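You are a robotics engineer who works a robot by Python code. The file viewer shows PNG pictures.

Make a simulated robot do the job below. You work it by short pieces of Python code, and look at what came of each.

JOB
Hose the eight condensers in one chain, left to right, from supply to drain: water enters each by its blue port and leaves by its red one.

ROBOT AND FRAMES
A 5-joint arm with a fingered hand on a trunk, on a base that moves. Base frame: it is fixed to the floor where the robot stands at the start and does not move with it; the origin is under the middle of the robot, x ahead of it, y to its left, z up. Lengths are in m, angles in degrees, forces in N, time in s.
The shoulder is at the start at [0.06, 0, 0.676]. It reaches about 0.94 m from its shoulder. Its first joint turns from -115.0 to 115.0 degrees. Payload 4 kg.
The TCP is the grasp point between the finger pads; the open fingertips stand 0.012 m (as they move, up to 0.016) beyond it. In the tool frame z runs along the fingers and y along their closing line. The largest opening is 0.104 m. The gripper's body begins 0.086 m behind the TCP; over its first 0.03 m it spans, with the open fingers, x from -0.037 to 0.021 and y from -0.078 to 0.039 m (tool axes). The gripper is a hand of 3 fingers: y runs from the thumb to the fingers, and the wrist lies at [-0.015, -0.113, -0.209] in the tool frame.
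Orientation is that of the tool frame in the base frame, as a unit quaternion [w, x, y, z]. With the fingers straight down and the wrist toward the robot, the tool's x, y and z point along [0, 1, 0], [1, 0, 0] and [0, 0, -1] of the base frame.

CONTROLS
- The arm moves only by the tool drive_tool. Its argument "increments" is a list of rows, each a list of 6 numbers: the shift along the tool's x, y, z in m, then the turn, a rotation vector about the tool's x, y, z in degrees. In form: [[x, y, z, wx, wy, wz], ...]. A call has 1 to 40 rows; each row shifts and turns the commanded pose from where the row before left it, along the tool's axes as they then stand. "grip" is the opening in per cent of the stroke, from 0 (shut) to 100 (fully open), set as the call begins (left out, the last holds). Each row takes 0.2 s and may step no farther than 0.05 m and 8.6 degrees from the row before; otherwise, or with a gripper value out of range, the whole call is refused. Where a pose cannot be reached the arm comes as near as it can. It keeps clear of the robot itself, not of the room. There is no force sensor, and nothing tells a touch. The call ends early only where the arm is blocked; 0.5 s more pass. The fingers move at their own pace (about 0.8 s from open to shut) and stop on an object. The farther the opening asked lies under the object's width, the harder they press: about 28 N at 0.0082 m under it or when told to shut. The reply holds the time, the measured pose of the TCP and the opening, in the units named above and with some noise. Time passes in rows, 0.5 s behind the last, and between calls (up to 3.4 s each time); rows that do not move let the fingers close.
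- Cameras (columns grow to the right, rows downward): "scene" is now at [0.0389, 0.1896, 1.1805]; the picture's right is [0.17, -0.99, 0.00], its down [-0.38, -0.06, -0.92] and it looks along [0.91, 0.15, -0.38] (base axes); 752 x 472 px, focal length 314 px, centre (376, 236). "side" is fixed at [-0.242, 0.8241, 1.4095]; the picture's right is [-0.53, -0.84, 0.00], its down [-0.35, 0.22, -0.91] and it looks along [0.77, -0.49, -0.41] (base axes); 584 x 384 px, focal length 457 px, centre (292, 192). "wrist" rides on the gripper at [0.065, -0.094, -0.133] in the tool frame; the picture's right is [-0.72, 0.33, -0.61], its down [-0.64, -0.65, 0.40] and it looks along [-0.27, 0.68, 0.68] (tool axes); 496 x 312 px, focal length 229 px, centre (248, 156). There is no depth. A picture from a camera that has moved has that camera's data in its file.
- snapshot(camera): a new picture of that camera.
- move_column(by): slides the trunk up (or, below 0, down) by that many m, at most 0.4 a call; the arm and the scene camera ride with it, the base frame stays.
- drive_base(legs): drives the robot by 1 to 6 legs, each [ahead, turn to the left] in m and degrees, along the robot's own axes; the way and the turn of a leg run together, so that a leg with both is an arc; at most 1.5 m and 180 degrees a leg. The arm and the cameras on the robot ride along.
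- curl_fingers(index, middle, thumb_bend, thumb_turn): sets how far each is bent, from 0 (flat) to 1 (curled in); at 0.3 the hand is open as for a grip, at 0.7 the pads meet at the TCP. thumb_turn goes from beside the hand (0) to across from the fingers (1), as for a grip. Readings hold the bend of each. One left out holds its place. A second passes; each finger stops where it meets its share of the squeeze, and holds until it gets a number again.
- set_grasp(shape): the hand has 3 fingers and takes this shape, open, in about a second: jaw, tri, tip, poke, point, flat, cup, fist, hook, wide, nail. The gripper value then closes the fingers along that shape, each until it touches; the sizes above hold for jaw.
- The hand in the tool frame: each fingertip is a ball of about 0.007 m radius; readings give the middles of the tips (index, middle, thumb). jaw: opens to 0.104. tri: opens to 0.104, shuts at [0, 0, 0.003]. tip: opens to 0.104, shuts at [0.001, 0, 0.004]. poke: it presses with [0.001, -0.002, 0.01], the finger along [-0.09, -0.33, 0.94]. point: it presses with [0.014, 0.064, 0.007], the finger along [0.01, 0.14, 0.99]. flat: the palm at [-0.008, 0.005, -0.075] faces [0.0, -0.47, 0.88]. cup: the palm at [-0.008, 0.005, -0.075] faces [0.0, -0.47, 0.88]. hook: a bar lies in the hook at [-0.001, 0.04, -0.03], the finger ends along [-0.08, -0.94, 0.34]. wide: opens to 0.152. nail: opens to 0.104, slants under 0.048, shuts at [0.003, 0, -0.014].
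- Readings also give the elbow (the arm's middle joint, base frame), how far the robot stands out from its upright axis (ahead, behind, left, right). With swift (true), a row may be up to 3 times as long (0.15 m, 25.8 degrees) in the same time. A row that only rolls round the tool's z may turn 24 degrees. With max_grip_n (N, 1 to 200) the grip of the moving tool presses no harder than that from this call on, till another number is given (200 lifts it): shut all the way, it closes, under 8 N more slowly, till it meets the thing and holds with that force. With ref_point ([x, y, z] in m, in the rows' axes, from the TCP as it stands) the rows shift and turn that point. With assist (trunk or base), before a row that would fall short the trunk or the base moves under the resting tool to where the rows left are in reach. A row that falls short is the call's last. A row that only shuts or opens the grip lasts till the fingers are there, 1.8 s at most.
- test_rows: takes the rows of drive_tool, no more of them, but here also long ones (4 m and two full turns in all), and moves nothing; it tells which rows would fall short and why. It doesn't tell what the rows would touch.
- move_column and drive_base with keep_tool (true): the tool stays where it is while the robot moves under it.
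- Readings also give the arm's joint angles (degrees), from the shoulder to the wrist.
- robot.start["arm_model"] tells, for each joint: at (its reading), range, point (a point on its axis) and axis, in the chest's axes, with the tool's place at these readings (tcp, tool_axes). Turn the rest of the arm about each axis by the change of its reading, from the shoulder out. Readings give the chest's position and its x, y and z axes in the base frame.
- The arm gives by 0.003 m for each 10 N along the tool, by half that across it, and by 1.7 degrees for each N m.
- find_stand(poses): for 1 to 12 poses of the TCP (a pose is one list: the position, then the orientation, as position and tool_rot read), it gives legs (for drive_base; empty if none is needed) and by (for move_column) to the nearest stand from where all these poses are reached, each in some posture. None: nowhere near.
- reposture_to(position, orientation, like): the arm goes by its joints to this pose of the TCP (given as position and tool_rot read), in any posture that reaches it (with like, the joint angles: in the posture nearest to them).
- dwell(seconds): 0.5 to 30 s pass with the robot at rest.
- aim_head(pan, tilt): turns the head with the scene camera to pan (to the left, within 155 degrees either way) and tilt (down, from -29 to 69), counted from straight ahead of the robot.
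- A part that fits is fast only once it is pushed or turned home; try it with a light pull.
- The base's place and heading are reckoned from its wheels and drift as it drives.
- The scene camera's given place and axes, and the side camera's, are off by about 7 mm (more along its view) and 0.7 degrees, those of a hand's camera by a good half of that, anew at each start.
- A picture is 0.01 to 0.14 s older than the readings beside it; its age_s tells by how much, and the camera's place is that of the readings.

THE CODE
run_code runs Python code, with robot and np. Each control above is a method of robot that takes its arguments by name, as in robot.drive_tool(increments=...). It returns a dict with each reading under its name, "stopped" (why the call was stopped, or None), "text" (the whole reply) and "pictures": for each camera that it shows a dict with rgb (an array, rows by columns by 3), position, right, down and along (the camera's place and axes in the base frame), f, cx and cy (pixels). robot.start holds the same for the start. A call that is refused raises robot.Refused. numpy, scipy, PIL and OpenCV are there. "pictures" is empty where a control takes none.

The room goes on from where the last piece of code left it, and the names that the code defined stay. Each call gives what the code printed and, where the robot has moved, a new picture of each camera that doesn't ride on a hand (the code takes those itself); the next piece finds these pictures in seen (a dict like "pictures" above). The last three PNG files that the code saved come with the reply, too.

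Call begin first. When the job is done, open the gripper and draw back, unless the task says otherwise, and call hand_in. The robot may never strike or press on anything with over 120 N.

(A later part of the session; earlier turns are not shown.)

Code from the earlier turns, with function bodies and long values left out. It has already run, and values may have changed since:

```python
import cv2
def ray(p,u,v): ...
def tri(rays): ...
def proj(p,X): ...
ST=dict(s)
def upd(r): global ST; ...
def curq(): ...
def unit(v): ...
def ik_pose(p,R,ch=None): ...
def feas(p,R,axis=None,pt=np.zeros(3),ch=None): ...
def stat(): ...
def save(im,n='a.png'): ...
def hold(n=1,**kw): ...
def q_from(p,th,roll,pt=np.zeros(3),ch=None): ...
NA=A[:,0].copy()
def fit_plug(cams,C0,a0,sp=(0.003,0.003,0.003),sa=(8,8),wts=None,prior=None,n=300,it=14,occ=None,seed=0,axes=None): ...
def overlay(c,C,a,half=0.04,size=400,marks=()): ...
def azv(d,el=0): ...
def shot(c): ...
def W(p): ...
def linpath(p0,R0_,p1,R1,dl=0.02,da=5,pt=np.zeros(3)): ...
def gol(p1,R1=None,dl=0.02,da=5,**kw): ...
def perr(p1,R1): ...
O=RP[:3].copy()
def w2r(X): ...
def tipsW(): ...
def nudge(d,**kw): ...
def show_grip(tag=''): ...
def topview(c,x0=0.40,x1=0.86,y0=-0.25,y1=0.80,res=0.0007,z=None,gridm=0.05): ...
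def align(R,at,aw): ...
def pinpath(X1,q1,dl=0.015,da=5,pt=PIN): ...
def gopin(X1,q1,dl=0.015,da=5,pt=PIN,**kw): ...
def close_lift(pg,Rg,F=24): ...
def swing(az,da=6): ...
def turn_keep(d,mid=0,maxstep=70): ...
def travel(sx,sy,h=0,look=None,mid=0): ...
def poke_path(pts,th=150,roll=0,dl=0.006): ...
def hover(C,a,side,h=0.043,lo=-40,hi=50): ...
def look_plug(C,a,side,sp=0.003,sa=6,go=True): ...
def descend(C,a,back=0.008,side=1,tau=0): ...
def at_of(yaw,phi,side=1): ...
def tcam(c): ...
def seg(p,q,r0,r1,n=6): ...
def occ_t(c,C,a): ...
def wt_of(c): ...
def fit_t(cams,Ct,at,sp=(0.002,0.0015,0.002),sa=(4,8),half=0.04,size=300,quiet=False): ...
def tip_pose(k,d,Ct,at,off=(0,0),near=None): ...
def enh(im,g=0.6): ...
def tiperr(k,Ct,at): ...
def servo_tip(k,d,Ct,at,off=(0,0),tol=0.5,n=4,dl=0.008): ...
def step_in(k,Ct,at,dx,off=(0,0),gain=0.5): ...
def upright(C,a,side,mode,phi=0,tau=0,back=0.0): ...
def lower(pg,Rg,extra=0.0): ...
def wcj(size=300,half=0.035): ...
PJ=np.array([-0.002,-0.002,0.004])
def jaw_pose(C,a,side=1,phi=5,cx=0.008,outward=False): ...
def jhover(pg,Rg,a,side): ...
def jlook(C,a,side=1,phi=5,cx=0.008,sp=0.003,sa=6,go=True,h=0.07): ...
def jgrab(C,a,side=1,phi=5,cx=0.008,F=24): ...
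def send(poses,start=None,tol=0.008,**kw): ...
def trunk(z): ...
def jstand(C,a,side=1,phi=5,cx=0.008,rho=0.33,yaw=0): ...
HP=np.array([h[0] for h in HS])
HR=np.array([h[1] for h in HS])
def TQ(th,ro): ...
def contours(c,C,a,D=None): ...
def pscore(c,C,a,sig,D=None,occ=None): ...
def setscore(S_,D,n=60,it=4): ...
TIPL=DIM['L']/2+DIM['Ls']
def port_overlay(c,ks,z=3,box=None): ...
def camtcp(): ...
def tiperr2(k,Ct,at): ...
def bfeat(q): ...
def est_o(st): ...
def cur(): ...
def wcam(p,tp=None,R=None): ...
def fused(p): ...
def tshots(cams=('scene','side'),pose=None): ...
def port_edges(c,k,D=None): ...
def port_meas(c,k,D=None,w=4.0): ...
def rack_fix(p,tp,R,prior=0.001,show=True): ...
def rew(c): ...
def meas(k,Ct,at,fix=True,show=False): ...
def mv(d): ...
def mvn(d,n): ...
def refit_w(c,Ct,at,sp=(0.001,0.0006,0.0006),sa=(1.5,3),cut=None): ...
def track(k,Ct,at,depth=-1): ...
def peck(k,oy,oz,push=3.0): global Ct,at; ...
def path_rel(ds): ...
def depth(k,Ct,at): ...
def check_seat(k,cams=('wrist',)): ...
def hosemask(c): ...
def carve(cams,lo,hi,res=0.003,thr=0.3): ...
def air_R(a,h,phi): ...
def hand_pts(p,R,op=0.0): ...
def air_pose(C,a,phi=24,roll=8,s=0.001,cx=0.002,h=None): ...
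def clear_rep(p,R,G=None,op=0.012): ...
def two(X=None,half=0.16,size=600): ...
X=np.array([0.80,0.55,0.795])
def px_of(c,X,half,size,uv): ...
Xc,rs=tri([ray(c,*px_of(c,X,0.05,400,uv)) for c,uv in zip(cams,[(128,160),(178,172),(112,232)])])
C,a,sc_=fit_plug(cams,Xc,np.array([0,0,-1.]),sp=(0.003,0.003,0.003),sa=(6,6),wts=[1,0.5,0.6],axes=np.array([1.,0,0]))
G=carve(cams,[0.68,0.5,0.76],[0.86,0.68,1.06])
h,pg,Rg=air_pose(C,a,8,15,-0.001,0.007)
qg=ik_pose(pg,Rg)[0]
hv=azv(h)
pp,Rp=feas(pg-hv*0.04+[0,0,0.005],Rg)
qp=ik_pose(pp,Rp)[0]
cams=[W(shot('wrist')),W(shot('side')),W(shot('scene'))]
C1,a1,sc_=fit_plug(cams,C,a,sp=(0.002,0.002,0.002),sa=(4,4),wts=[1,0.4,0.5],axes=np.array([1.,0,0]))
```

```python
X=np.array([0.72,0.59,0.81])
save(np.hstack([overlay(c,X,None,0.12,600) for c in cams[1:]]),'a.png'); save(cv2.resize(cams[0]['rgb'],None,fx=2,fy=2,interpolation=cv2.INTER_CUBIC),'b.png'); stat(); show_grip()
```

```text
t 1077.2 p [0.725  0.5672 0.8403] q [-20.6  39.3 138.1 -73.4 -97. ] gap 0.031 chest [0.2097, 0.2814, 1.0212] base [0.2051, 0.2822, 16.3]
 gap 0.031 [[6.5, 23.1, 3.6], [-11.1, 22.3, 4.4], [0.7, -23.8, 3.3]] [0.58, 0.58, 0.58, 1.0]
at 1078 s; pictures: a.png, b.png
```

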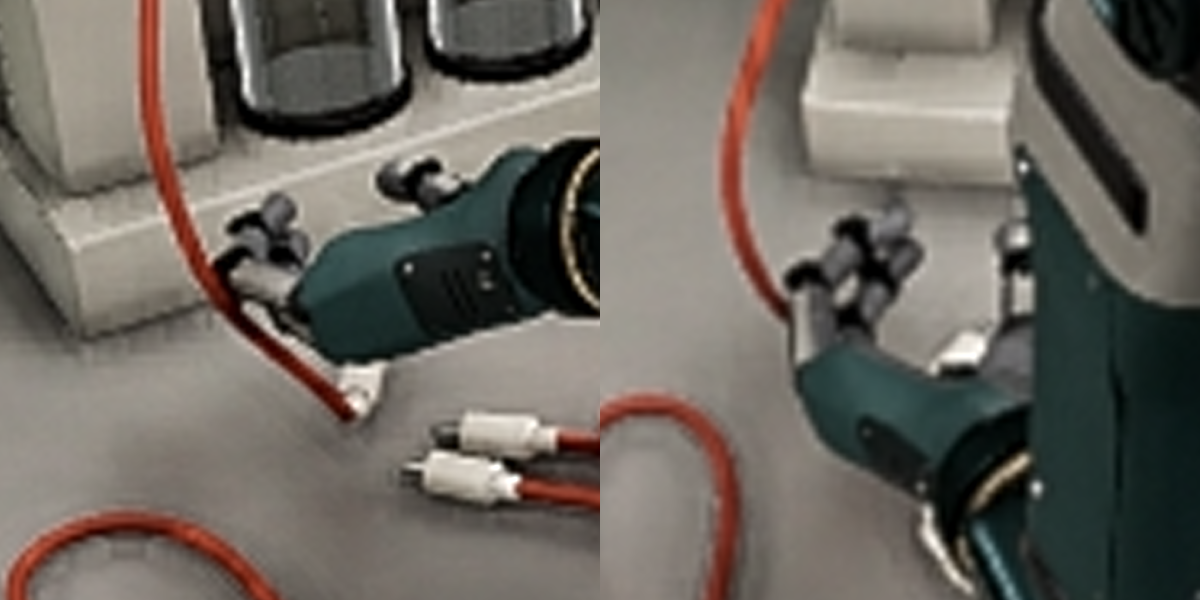

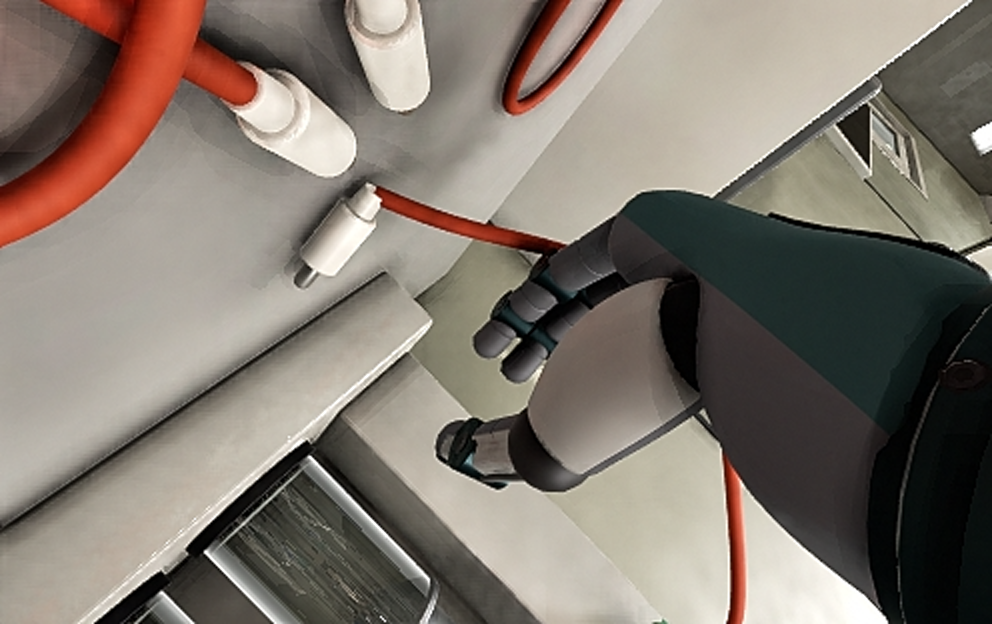

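```python
cw0=cams[0]
p,R=cur()
gopin(p+[-0.01,-0.05,0.03],curq(),pt=PJ,dl=0.012)
gopin([0.70,0.48,0.90],TQ(150,0),pt=PJ,dl=0.02,da=7); hold(3)
cams=[W(shot('wrist')),W(shot('side')),W(shot('scene'))]
X=np.array([0.74,0.58,0.79])
save(np.hstack([overlay(c,X,None,0.09,450,marks=[X]) for c in cams]),'a.png')
```

```text
Traceback (most recent call last):
  File "code116", line 4, in <module>
    gopin([0.70,0.48,0.90],TQ(150,0),pt=PJ,dl=0.02,da=7); hold(3)
    ~~~~~^^^^^^^^^^^^^^^^^^^^^^^^^^^^^^^^^^^^^^^^^^^^^^^
  File "code44", line 28, in gopin
    if m<0.5: raise RuntimeError('path margin %.1f'%m)
              ^^^^^^^^^^^^^^^^^^^^^^^^^^^^^^^^^^^^^^^^
RuntimeError: path margin 0.5
at 1079 s; pictures: scene, side
```

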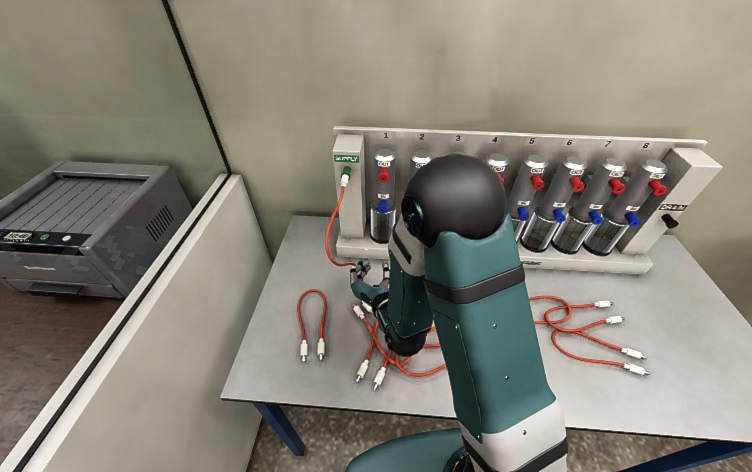

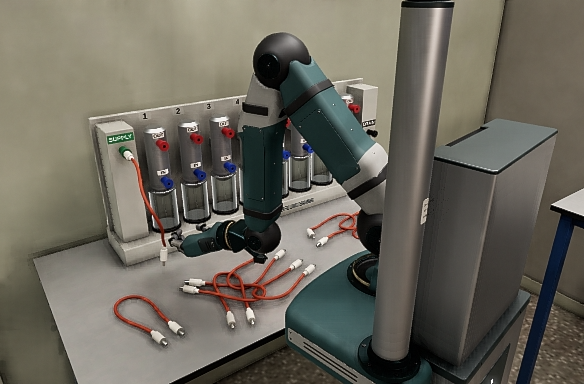

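```python
upd(robot.dwell(seconds=4)); stat()
cams=[W(shot('wrist')),W(shot('side')),W(shot('scene'))]
X=np.array([0.735,0.57,0.81])
save(np.hstack([overlay(c,X,None,0.09,450,marks=[X]) for c in cams]),'a.png'); save(cv2.resize(cams[0]['rgb'],None,fx=2,fy=2,interpolation=cv2.INTER_CUBIC),'b.png')
```

```text
t 1084.8 p [0.7102 0.5187 0.8694] q [-16.9  32.1 146.1 -74.4 -97.4] gap 0.0311 chest [0.2097, 0.2815, 1.0212] base [0.2051, 0.2822, 16.3]
at 1085 s; pictures: scene, side, a.png, b.png
```

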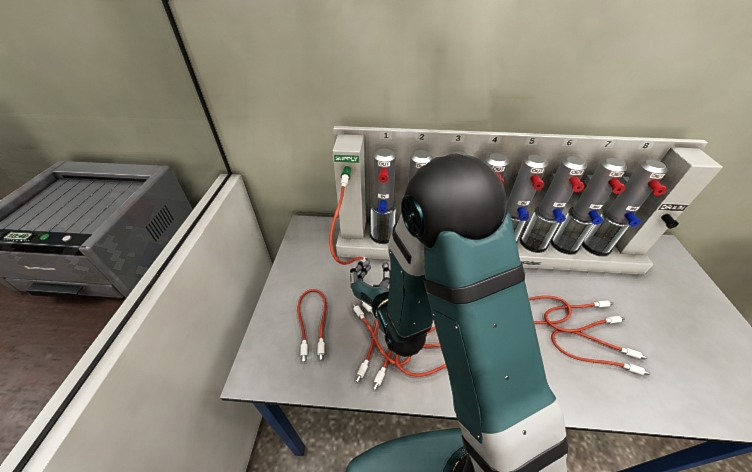

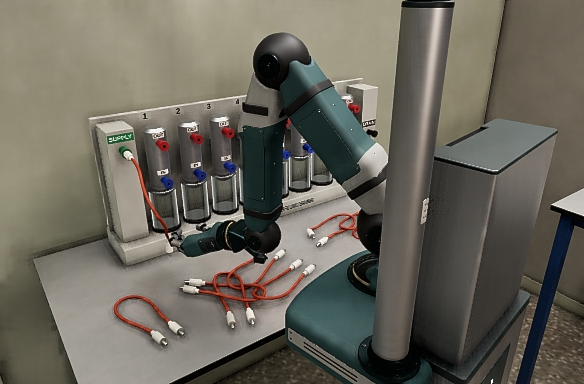

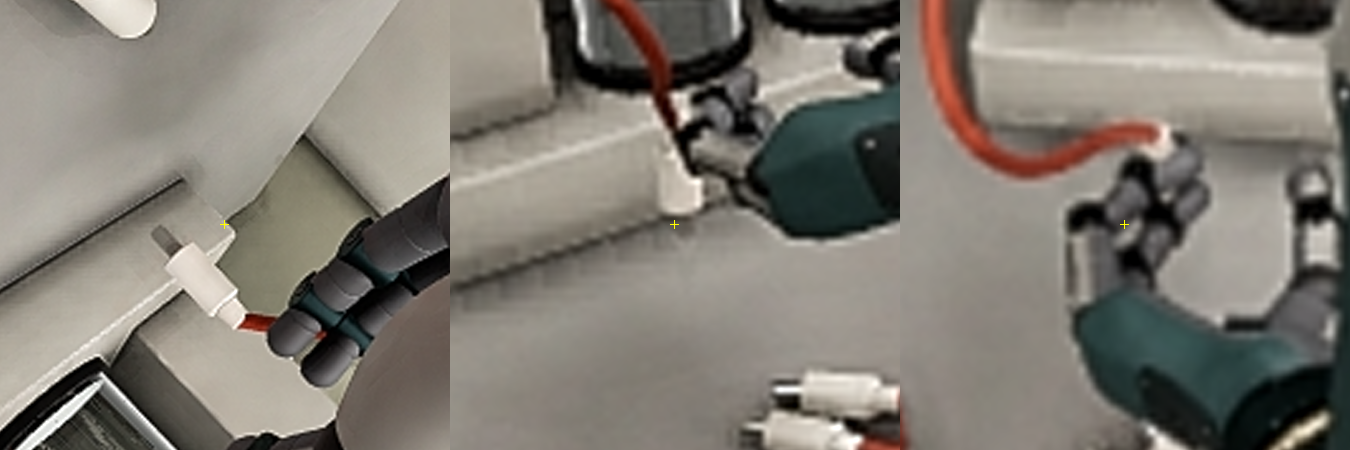

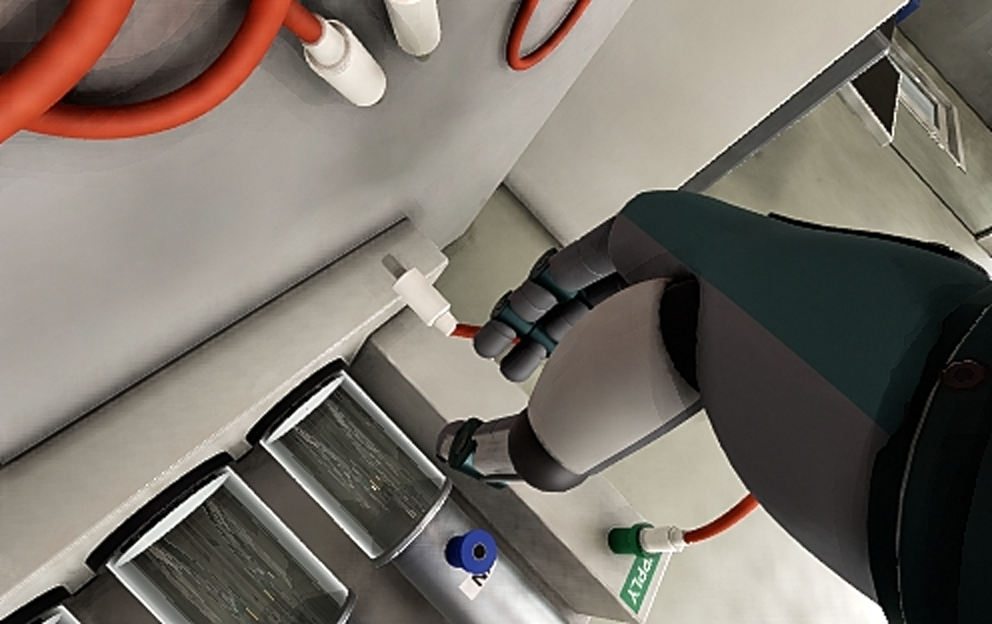

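```python
Xc,rs=tri([ray(c,*px_of(c,X,0.09,450,uv)) for c,uv in zip(cams[:2],[(202,279),(228,182)])]); print(Xc,rs)
C,a,sc_=fit_plug(cams[:2],Xc,np.array([0,0,-1.]),sp=(0.003,0.003,0.003),sa=(5,5),wts=[1,0.5],axes=np.array([1.,0,0])); print(C,a,sc_,'before rack',-(C-O)@NA)
save(np.hstack([overlay(c,C,a,0.05,400) for c in cams]),'a.png')
G=carve(cams[1:],[0.66,0.5,0.78],[0.83,0.68,1.06]); print(len(G))
for z in np.arange(0.82,1.06,0.02):
    g=G[np.abs(G[:,2]-z)<0.01]
    if len(g): print(round(z,2),len(g),g.mean(0).round(3),g.min(0)[:2].round(3),g.max(0)[:2].round(3))
print(HP[:48].round(3).tolist(),HR[:48])
```

```text
[0.7572 0.5604 0.817 ] [0.0013, 0.0013]
[0.758  0.5598 0.8184] [-0.0282 -0.0061 -0.9996] [60.2, 25.9] before rack 0.07641797028986316
1385
0.84 2 [0.752 0.563 0.849] [0.75  0.563] [0.753 0.563]
0.86 40 [0.74  0.567 0.861] [0.726 0.563] [0.75  0.572]
0.88 103 [0.718 0.573 0.88 ] [0.699 0.566] [0.735 0.581]
0.9 128 [0.693 0.579 0.899] [0.675 0.569] [0.714 0.587]
0.92 69 [0.671 0.586 0.919] [0.66  0.578] [0.687 0.593]
0.94 27 [0.661 0.593 0.936] [0.66  0.587] [0.666 0.602]
0.96 24 [0.662 0.606 0.961] [0.66  0.602] [0.666 0.611]
0.98 92 [0.669 0.613 0.981] [0.66  0.608] [0.687 0.617]
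1.0 241 [0.686 0.614 1.   ] [0.66  0.611] [0.738 0.62 ]
1.02 341 [0.714 0.612 1.02 ] [0.663 0.605] [0.765 0.617]
1.04 301 [0.748 0.608 1.039] [0.693 0.605] [0.798 0.614]
1.06 17 [0.777 0.608 1.051] [0.765 0.608] [0.789 0.611]
[[0.007, 0.009, 0.004], [0.007, 0.011, 0.001], [0.007, 0.013, -0.002], [0.007, 0.015, -0.006], [0.007, 0.017, -0.009], [0.007, 0.019, -0.012], [0.007, 0.019, -0.012], [0.007, 0.022, -0.016], [0.007, 0.024, -0.02], [0.007, 0.027, -0.024], [0.007, 0.029, -0.028], [0.007, 0.032, -0.032], [0.007, 0.032, -0.032], [0.007, 0.031, -0.041], [0.007, 0.03, -0.05], [0.008, 0.03, -0.06], [0.008, 0.029, -0.069], [0.008, 0.028, -0.078], [-0.011, 0.01, 0.004], [-0.011, 0.012, 0.001], [-0.011, 0.014, -0.003], [-0.011, 0.017, -0.006], [-0.011, 0.019, -0.01], [-0.011, 0.021, -0.013], [-0.011, 0.021, -0.013], [-0.011, 0.024, -0.017], [-0.011, 0.026, -0.021], [-0.012, 0.029, -0.025], [-0.012, 0.031, -0.029], [-0.012, 0.034, -0.033], [-0.012, 0.034, -0.033], [-0.012, 0.033, -0.042], [-0.012, 0.032, -0.051], [-0.013, 0.03, -0.06], [-0.013, 0.029, -0.069], [-0.013, 0.028, -0.078], [-0.001, -0.013, 0.003], [-0.001, -0.014, -0.001], [-0.001, -0.015, -0.005], [-0.0, -0.017, -0.01], [-0.0, -0.018, -0.014], [0.0, -0.019, -0.018], [0.0, -0.019, -0.018], [0.0, -0.021, -0.024], [0.001, -0.023, -0.031], [0.001, -0.025, -0.037], [0.002, -0.027, -0.044], [0.002, -0.029, -0.05]] [0.007  0.0072 0.0074 0.0076 0.0078 0.008  0.008  0.0082 0.0084 0.0086 0.0088 0.009  0.009  0.0094 0.0098 0.0102 0.0106 0.011  0.007  0.0072 0.0074 0.0076
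 0.0078 0.008  0.008  0.0082 0.0084 0.0086 0.0088 0.009  0.009  0.0094 0.0098 0.0102 0.0106 0.011  0.0088 0.0091 0.0095 0.0098 0.0102 0.0105 0.0105 0.0108
 0.0111 0.0114 0.0117 0.012 ]
at 1085 s; pictures: a.png
```

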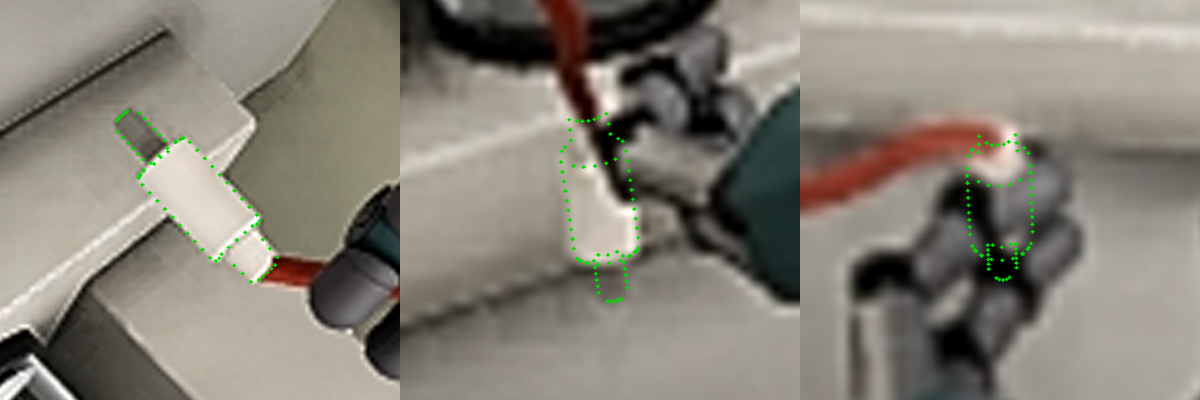

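```python
h,pg,Rg=air_pose(C,a,8,15,-0.001,0.007); qg=ik_pose(pg,Rg)[0]; print(h,qg,clear_rep(pg,Rg,G))
hv=azv(h)
pp,Rp=feas(pg-hv*0.028,Rg); qp=ik_pose(pp,Rp)[0]; print(qp,clear_rep(pp,Rp,G))
p,R=cur()
p1,R1=feas(np.array([pp[0]-0.005,0.519,pp[2]]),Rg); print(ik_pose(p1,R1)[0],clear_rep(p1,R1,G))
for (pa,Ra),(pb,Rb) in [((p,R),(p1,R1)),((p1,R1),(pp,Rp))]:
    print([clear_rep(*x,G,op=0.015) for x in linpath(pa,Ra,pb,Rb,0.01,5)])
gol(p1,R1,dl=0.012); gol(pp,Rp,dl=0.01); hold(2)
cams=[W(shot('wrist')),W(shot('side')),W(shot('scene'))]
C1,a1,sc_=fit_plug(cams[:2],C,a,sp=(0.002,0.002,0.002),sa=(4,4),wts=[1,0.3],axes=np.array([1.,0,0])); print(C1,a1,sc_)
save(np.hstack([overlay(c,C1,a1,0.06,400,marks=tipsW()) for c in cams]),'a.png')
```

```text
-5.0215418566803045 [-17.938   41.0148 132.6875 -66.7571 -96.6151] table 41 rack 60 hose 23
[-19.8934  40.0649 136.7538 -69.8192 -96.0448] table 41 rack 88 hose 25
[-15.7286  39.4875 141.044  -73.5027 -97.2597] table 41 rack 95 hose 26
['table 68 rack 107 hose 15', 'table 61 rack 104 hose 16', 'table 55 rack 101 hose 18', 'table 48 rack 98 hose 21', 'table 41 rack 94 hose 25']
['table 41 rack 93 hose 20', 'table 41 rack 92 hose 18', 'table 41 rack 91 hose 19', 'table 41 rack 89 hose 23', 'table 41 rack 88 hose 27']
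[0.7586 0.5592 0.8178] [-0.0164  0.005  -0.9999] [41.8, 17.6]
at 1088 s; pictures: scene, side, a.png
```

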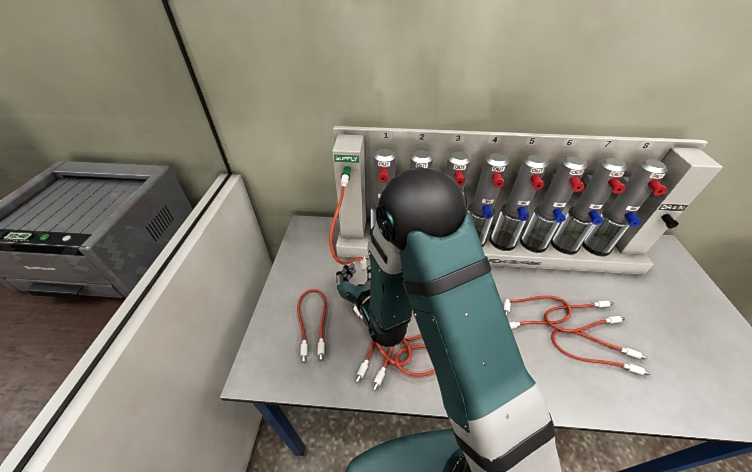

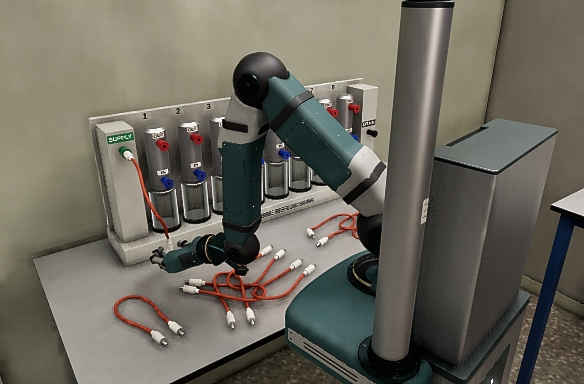

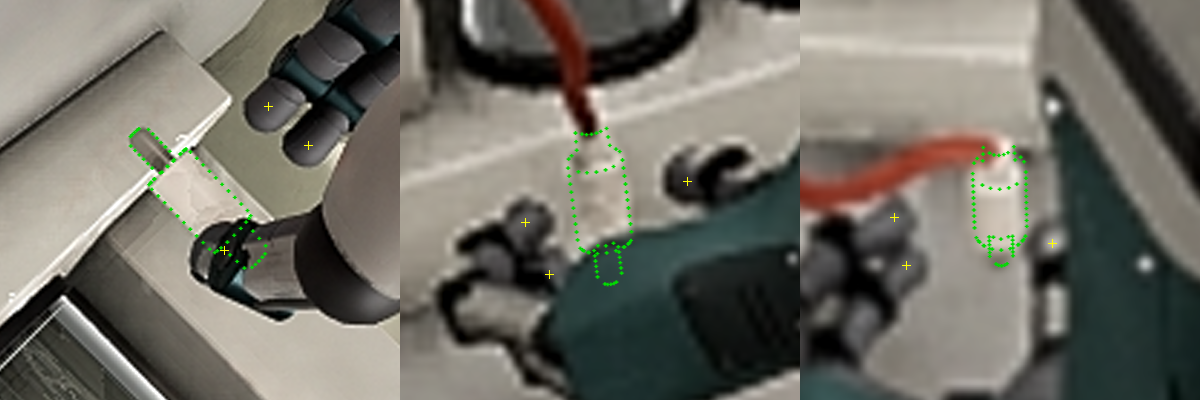

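```python
C=(C+C1)/2; a=unit(a+a1)
h,pg,Rg=air_pose(C,a,8,15,-0.001,0.007)
gol(pg,Rg,dl=0.008); hold(1); e=perr(pg,Rg)[0]; print(e)
if np.abs(e).max()>0.8: nudge(-e/1000*0.8); print(perr(pg,Rg)[0])
ims=[wcj(400)]
hold(1,grip=0,max_grip_n=24); hold(4); show_grip('shut'); ims.append(wcj(400))
tp,R=cur(); Ct=R.T@(C-tp); at=R.T@a; print(Ct,at)
cs=tshots(); Ct,at,im2=fit_t(cs,Ct,at,sa=(8,8))
save(np.hstack(ims),'a.png'); save(np.hstack(im2),'b.png')
```

```text
[-0.7393 -0.0981  0.953 ]
[-0.1205  0.292  -0.8475]
shut gap 0.0 [[5.6, 1.3, 2.8], [-11.7, 0.1, 0.6], [-1.8, -4.8, 0.8]] [0.71, 0.72, 0.69, 1.0]
[0.0061 0.0015 0.0001] [0.9552 0.2608 0.1402]
in hand C [ 4.8  2.5 -6.8] yaw,phi [-0.3 32.4] tip [28.5  2.4  8.2] [31.9, 26.6, 24.5]
at 1092 s; pictures: scene, side, a.png, b.png
```

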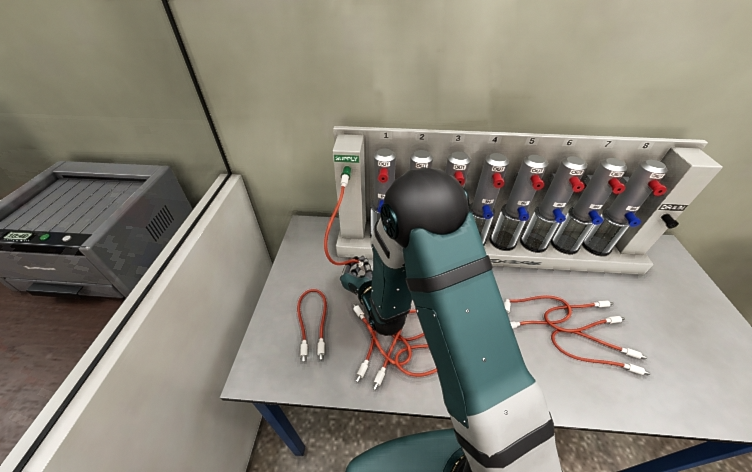

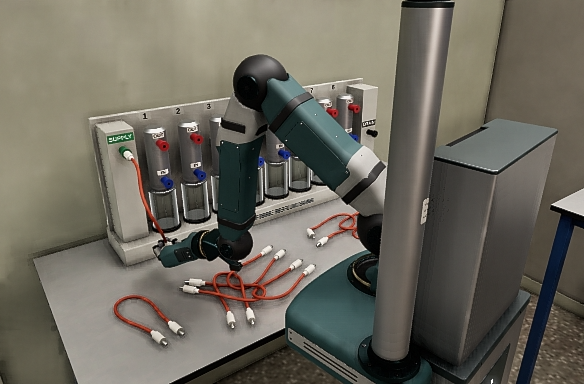

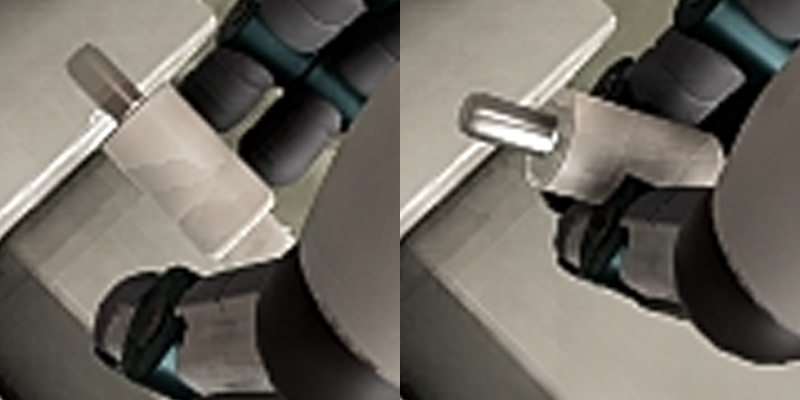

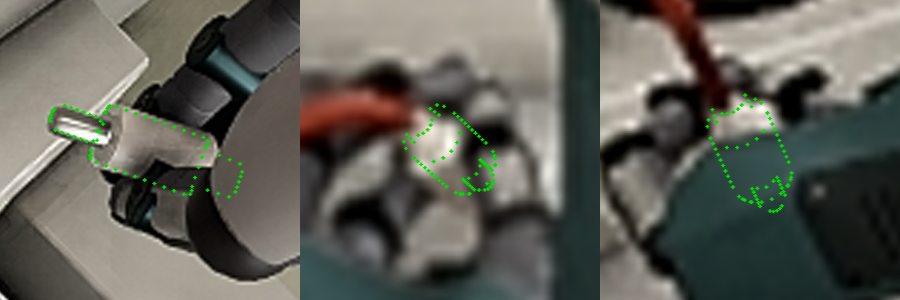

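```python
res=[]
for ph in (-40,-25,-10):
  for yw in (-25,-10):
    c_,a_,im_=fit_t(cs,np.array([0.007,-0.002,-0.010]),at_of(yw,ph),sp=(0.003,0.003,0.003),sa=(8,8)); res.append((c_,a_,im_))
save(np.vstack([np.hstack(r[2]) for r in res[::2]]),'a.png'); show_grip()
```

```text
code80:9: RuntimeWarning: invalid value encountered in sqrt
  r=r0+(r1-r0)*t; ca=r/dist; n_=ca*e1+sg*np.sqrt(1-ca**2)*e2
in hand C [  8.   -4.3 -17. ] yaw,phi [-28.1  -4.6] tip [ 32.6 -17.5 -19. ] [41.7, 26.3, 19.4]
in hand C [ 10.   -4.8 -16.4] yaw,phi [-32.3 -15.9] tip [ 32.8 -19.8 -22.9] [40.4, 20.9, 14.4]
in hand C [  7.9  -4.7 -17.6] yaw,phi [-26.6  -3.1] tip [ 32.9 -17.2 -19. ] [39.3, 26.0, 22.0]
in hand C [  7.9  -3.9 -16. ] yaw,phi [-21.7   5.8] tip [ 33.9 -14.2 -13.4] [48.1, 28.7, 24.4]
in hand C [  7.9  -3.9 -16. ] yaw,phi [-21.3   6.6] tip [ 33.8 -14.  -13. ] [47.7, 28.9, 24.8]
in hand C [  7.9  -3.9 -16.1] yaw,phi [-21.3   6.5] tip [ 33.9 -14.1 -13.1] [47.8, 28.9, 24.8]
 gap 0.0 [[5.6, 1.3, 2.8], [-11.7, 0.1, 0.6], [-1.8, -4.8, 0.8]] [0.71, 0.72, 0.69, 1.0]
at 1092 s; pictures: a.png
```

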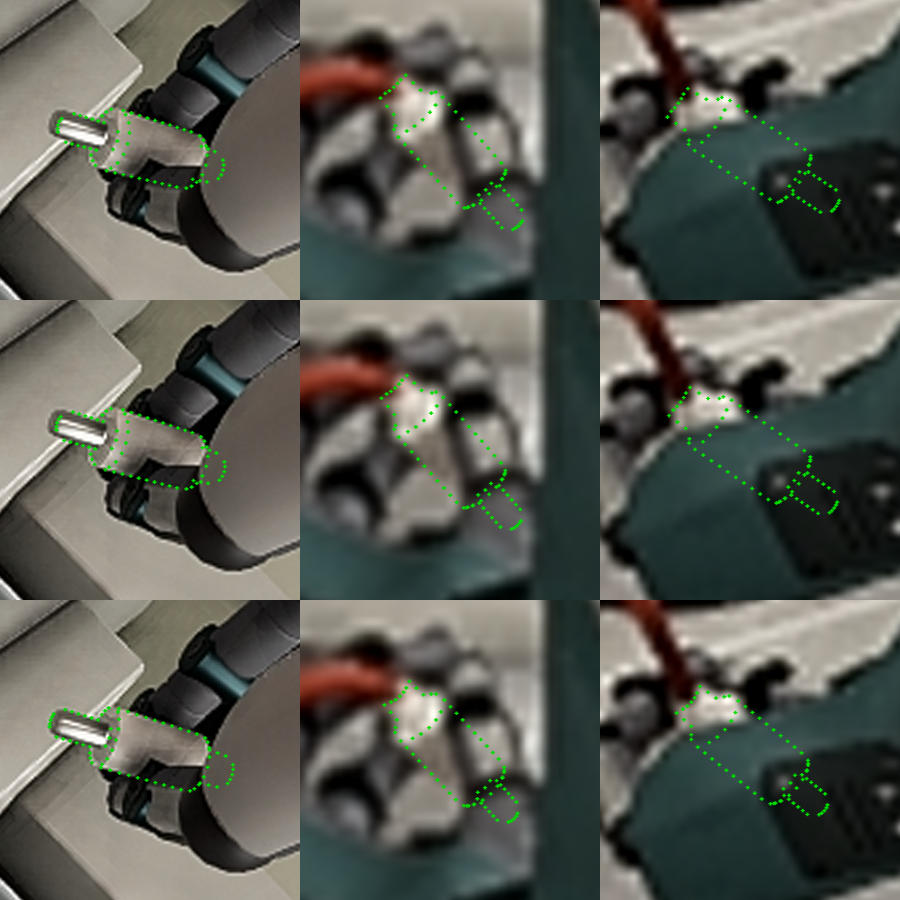

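```python
Ct,at=res[-1][0],res[-1][1]
def chk(tag=''):
    global Ct,at
    c=wcam(shot('wrist')); C_,a_,s_=refit_w(c,Ct,at,sp=(0.0015,0.001,0.001),sa=(3,4))
    print(tag,'C',(C_*1000).round(1),'yaw,phi',np.degrees([np.arcsin(a_[1]),np.arctan2(a_[2],abs(a_[0]))]).round(1),'tip',((C_+a_*TIPL)*1000).round(1),s_,'gap',ST['finger_gap'],ST['bend'])
    Ct,at=C_,a_; return overlay(c,Ct,at,0.04,300)
ims=[chk('0')]
gopin([0.745,0.52,0.85],TQ(120,-96),pt=PJ,dl=0.008); ims.append(chk('1'))
gopin([0.72,0.47,0.92],TQ(140,-96),pt=PJ,dl=0.012); ims.append(chk('2'))
save(np.hstack(ims),'a.png'); save(two(),'b.png')
```

```text
0 C [  7.9  -3.9 -16.1] yaw,phi [-21.3   6.4] tip [ 33.9 -14.1 -13.1] 48.8 gap 0.0 [0.71, 0.72, 0.69, 1.0]
1 C [  7.8  -3.9 -16.1] yaw,phi [-21.4   6.8] tip [ 33.7 -14.1 -13. ] 49.4 gap 0.0 [0.71, 0.72, 0.69, 1.0]
2 C [  7.9  -3.8 -15.7] yaw,phi [-20.2  10.3] tip [ 33.8 -13.5 -11. ] 54.7 gap 0.0 [0.71, 0.72, 0.69, 1.0]
at 1097 s; pictures: scene, side, a.png, b.png
```

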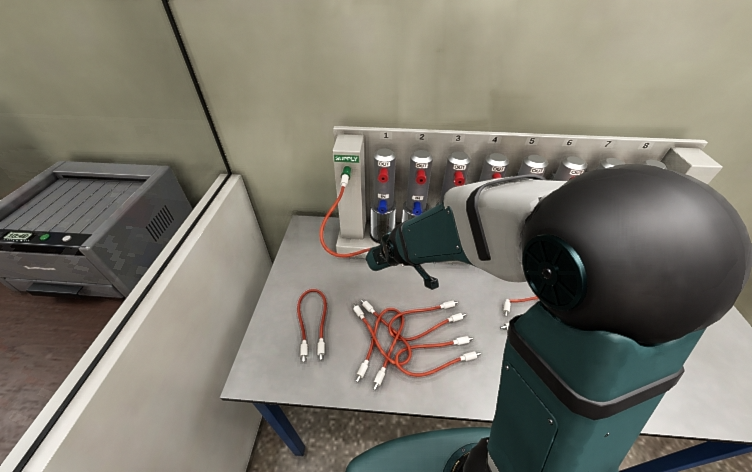

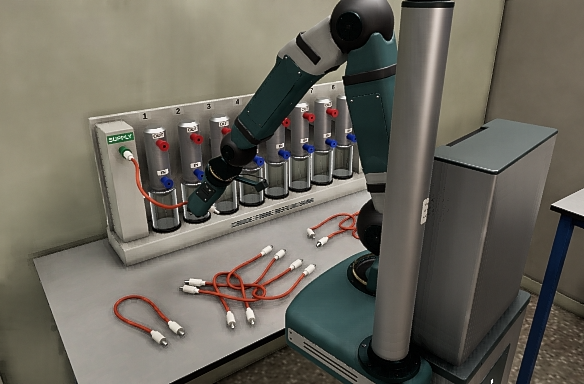

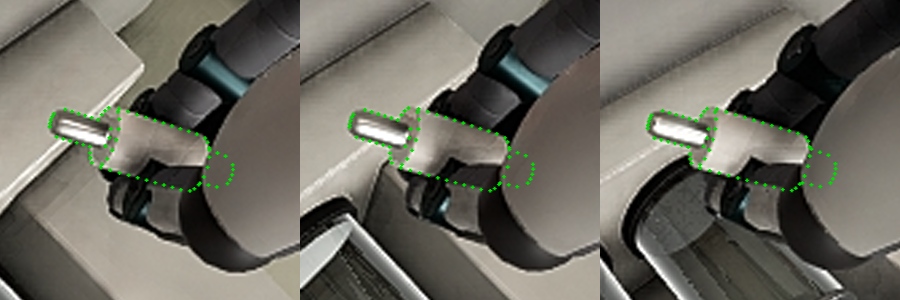

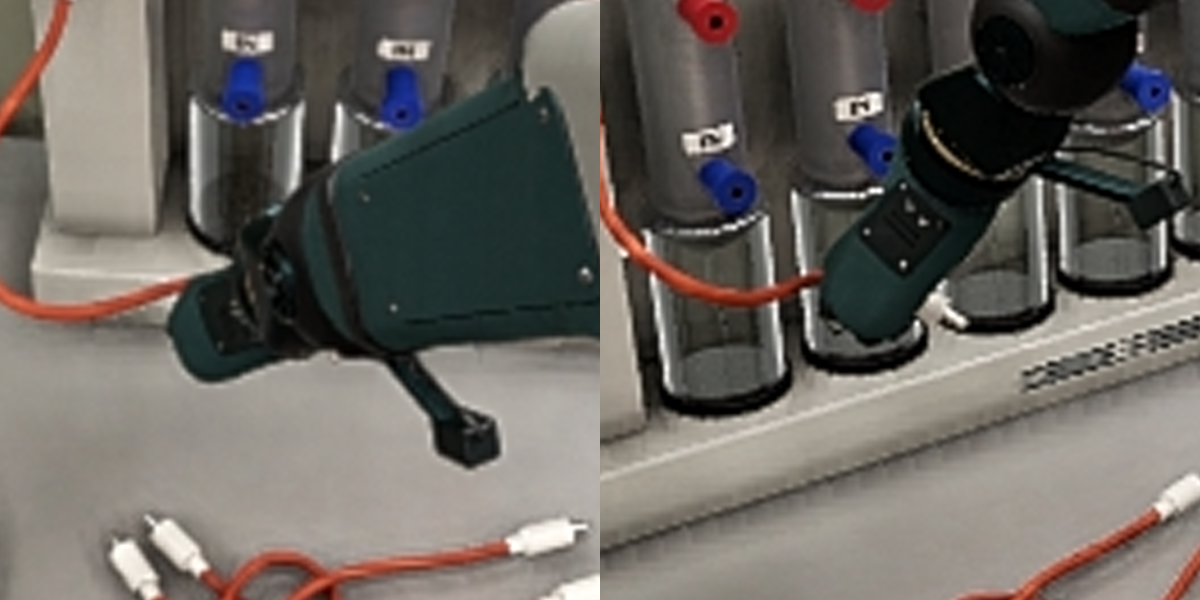

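```python
gopin([0.70,0.45,1.05],TQ(150,-96),pt=PJ,dl=0.015); ims=[chk('3')]
gopin([0.69,0.53,1.21],TQ(155,-90),pt=PJ,dl=0.015); ims.append(chk('4'))
gopin([0.69,0.58,1.23],TQ(155,-20),pt=PJ,dl=0.015,da=7); ims.append(chk('5'))
save(np.hstack(ims),'a.png'); save(two(cur()[0]-[0,0,0.06],0.2),'b.png')
```

```text
3 C [  8.6  -2.9 -15.7] yaw,phi [-22.5  15.3] tip [ 33.6 -13.7  -8.9] 52.5 gap 0.0 [0.71, 0.73, 0.69, 1.0]
4 C [  7.5  -2.3 -15.7] yaw,phi [-20.2  20.2] tip [ 32.2 -12.   -6.6] 42.5 gap 0.0 [0.71, 0.73, 0.69, 1.0]
5 C [  7.6  -2.2 -15.5] yaw,phi [-20.7  21.8] tip [ 32.  -12.1  -5.8] 44.2 gap 0.0 [0.71, 0.73, 0.69, 1.0]
at 1108 s; pictures: scene, side, a.png, b.png
```

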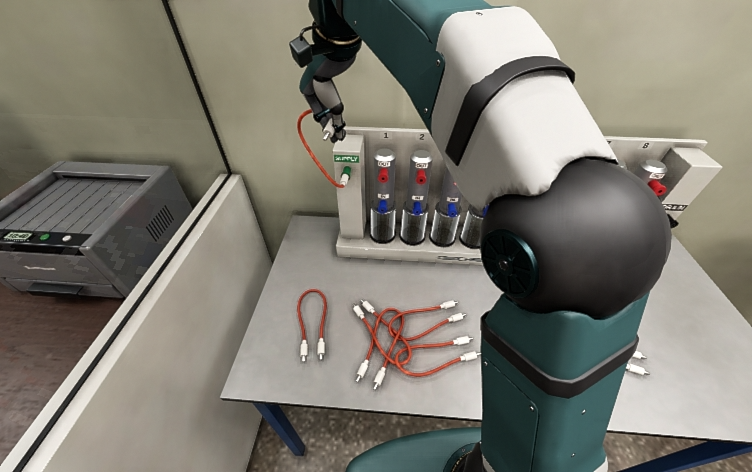

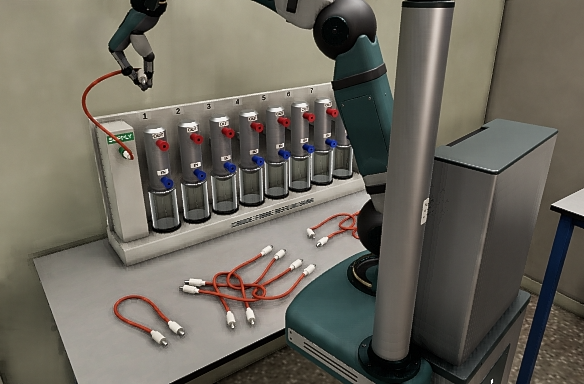

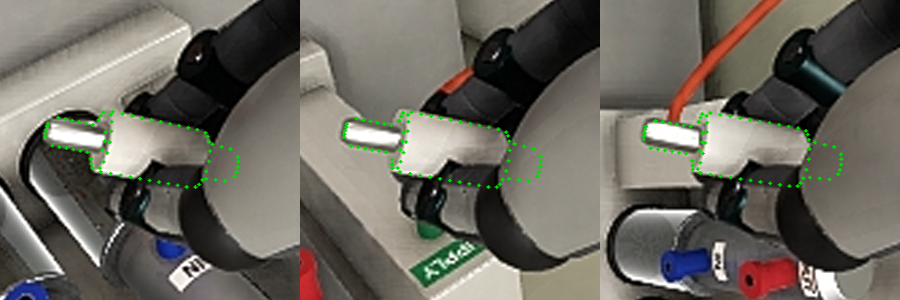

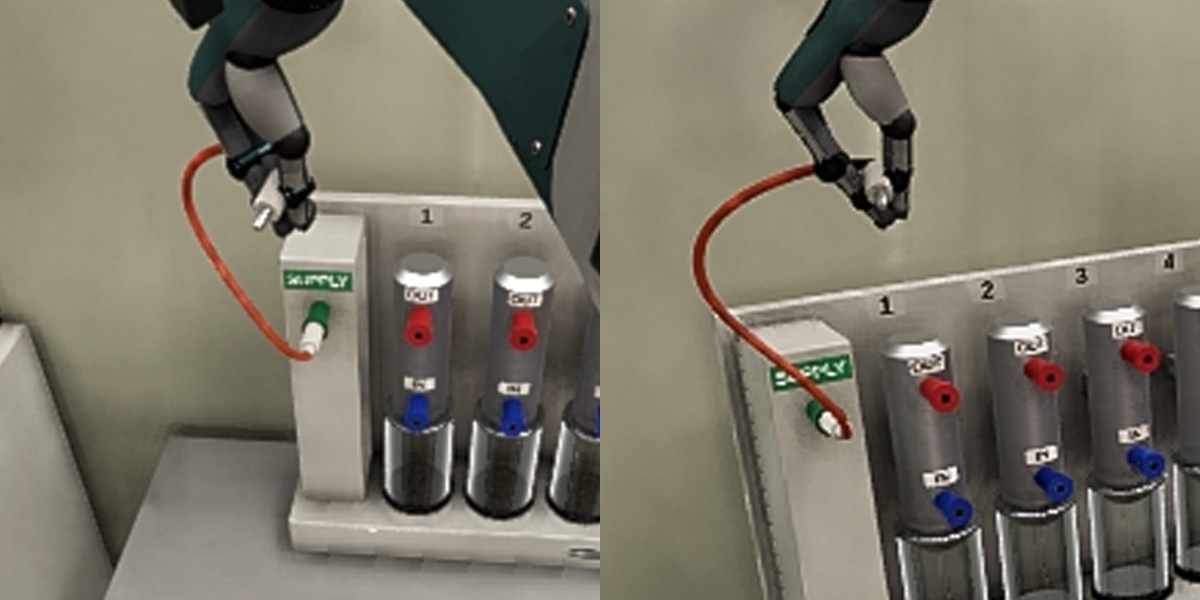

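```python
X1=np.array([0.68,0.66,1.24])
for ro in (-20,30,90): print(q_from(X1,150,ro,PJ))
gopin(X1,TQ(150,25),pt=PJ,dl=0.012,da=5); ims=[chk('6')]; t1=two(cur()[0]-[0,0,0.06],0.2,450)
gopin(X1+[0,0,0.0],TQ(155,75),pt=PJ,dl=0.012,da=5); ims.append(chk('7')); t2=two(cur()[0]-[0,0,0.06],0.2,450)
save(np.hstack(ims),'a.png'); save(np.vstack([t1,t2]),'b.png')
```

```text
(array([-27.6177,  15.6471,  59.2741,  75.0787, -20.    ]), np.float64(-0.05776390807063514))
(array([-24.2253,  12.4651,  64.7669,  72.768 ,  30.    ]), np.float64(-0.07181673226568186))
(array([-23.3383,   4.6561,  77.9618,  67.3821,  90.    ]), np.float64(-0.11137992394158092))
6 C [  8.5  -2.6 -15.5] yaw,phi [-21.8  18.2] tip [ 33.3 -13.   -7.3] 48.5 gap 0.0 [0.71, 0.73, 0.69, 1.0]
7 C [  8.2  -2.4 -15.7] yaw,phi [-19.2  16.4] tip [ 33.6 -11.6  -8.2] 38.0 gap 0.0 [0.71, 0.73, 0.69, 1.0]
at 1115 s; pictures: scene, side, a.png, b.png
```

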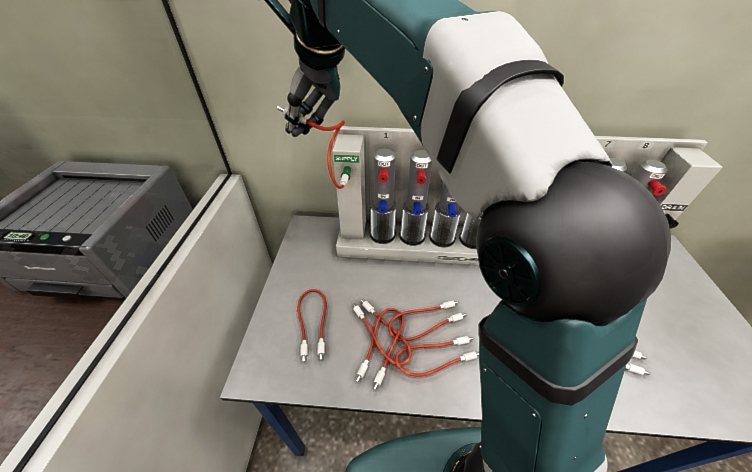

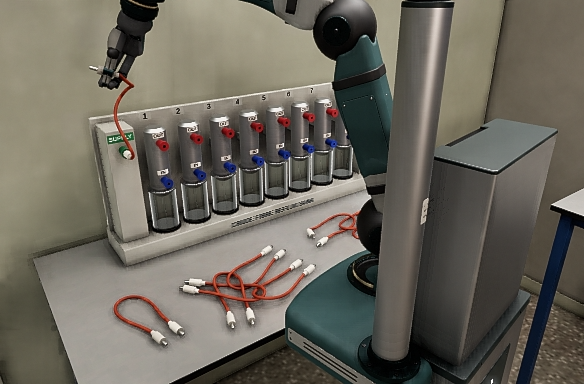

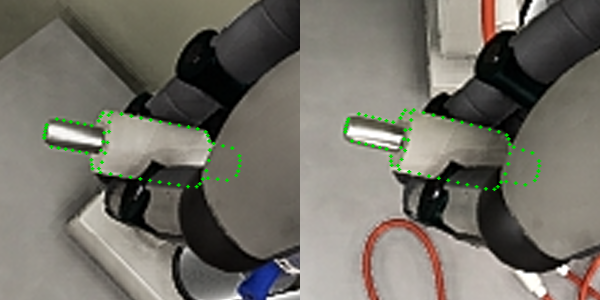

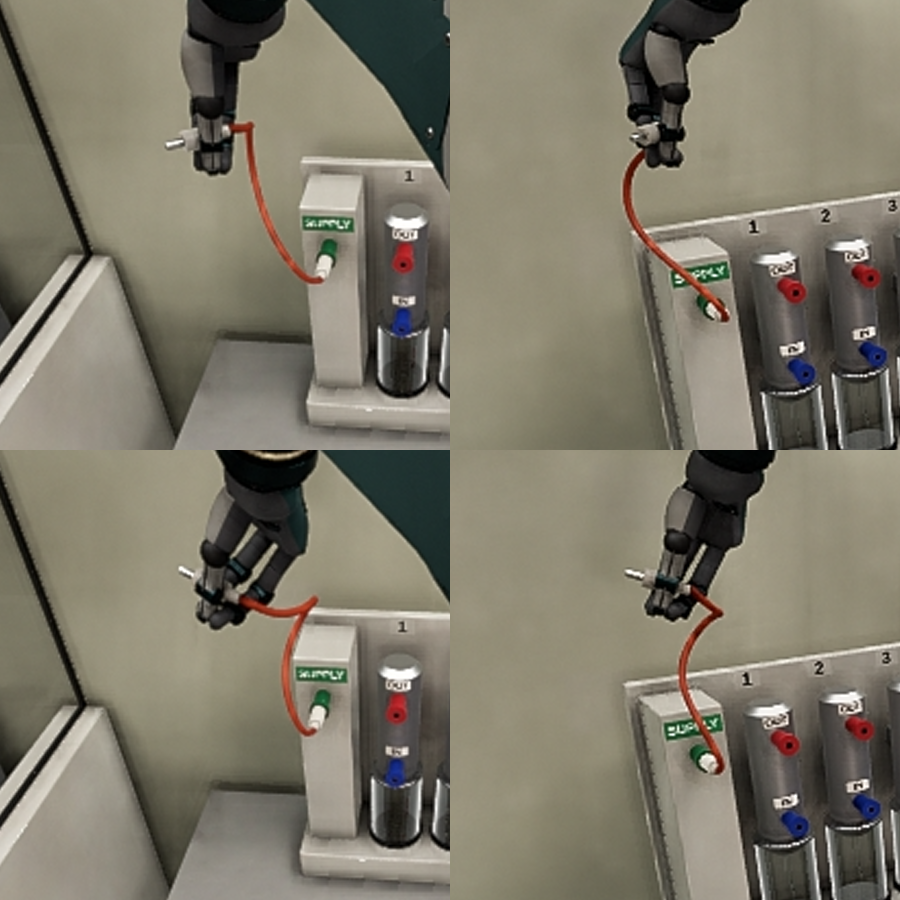

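```python
cs=tshots(); Ct,at,im2=fit_t(cs,Ct,at)
for d in (0.06,0,-0.014):
    o=tip_pose('B1',d,Ct,at); print(d,None if o is None else (o[0],o[2],o[3],clear_rep(o[0],o[1])))
gopin([0.66,0.60,1.24],TQ(163,100),pt=PJ,dl=0.012,da=5); ims=[chk('8')]; t1=two(cur()[0]-[0,0,0.06],0.2,450)
gopin([0.68,0.50,1.21],TQ(168,100),pt=PJ,dl=0.012,da=5); ims.append(chk('9')); t2=two(cur()[0]-[0,0,0.06],0.2,450)
save(np.hstack(im2+ims),'a.png'); save(np.vstack([t1,t2]),'b.png')
```

```text
in hand C [  9.8  -4.7 -18.3] yaw,phi [-21.   12.9] tip [ 35.3 -14.7 -12.4] [36.6, 32.6, 24.6]
0.06 (array([0.7417, 0.5237, 0.9335]), array([ -9.9357,  23.6266,  96.7117,  62.7191, 135.1759]), 36.8240610821056, 'table 160 rack 5')
0 (array([0.8016, 0.5273, 0.9336]), array([ -7.6758,  32.6468,  82.4466,  67.9212, 132.9129]), np.float64(37.98712664663797), 'table 160 rack -55')
-0.014 (array([0.8156, 0.5282, 0.9336]), array([ -7.2151,  34.9218,  78.6956,  69.3891, 132.4516]), np.float64(34.144029551925435), 'table 160 rack -69')
8 C [  9.4  -4.7 -18.1] yaw,phi [-20.8  14.6] tip [ 34.8 -14.6 -11.5] 46.7 gap 0.0 [0.71, 0.73, 0.69, 1.0]
9 C [  9.6  -4.5 -18. ] yaw,phi [-21.9  17.3] tip [ 34.4 -14.9 -10.3] 50.5 gap 0.0 [0.71, 0.73, 0.69, 1.0]
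at 1120 s; pictures: scene, side, a.png, b.png
```

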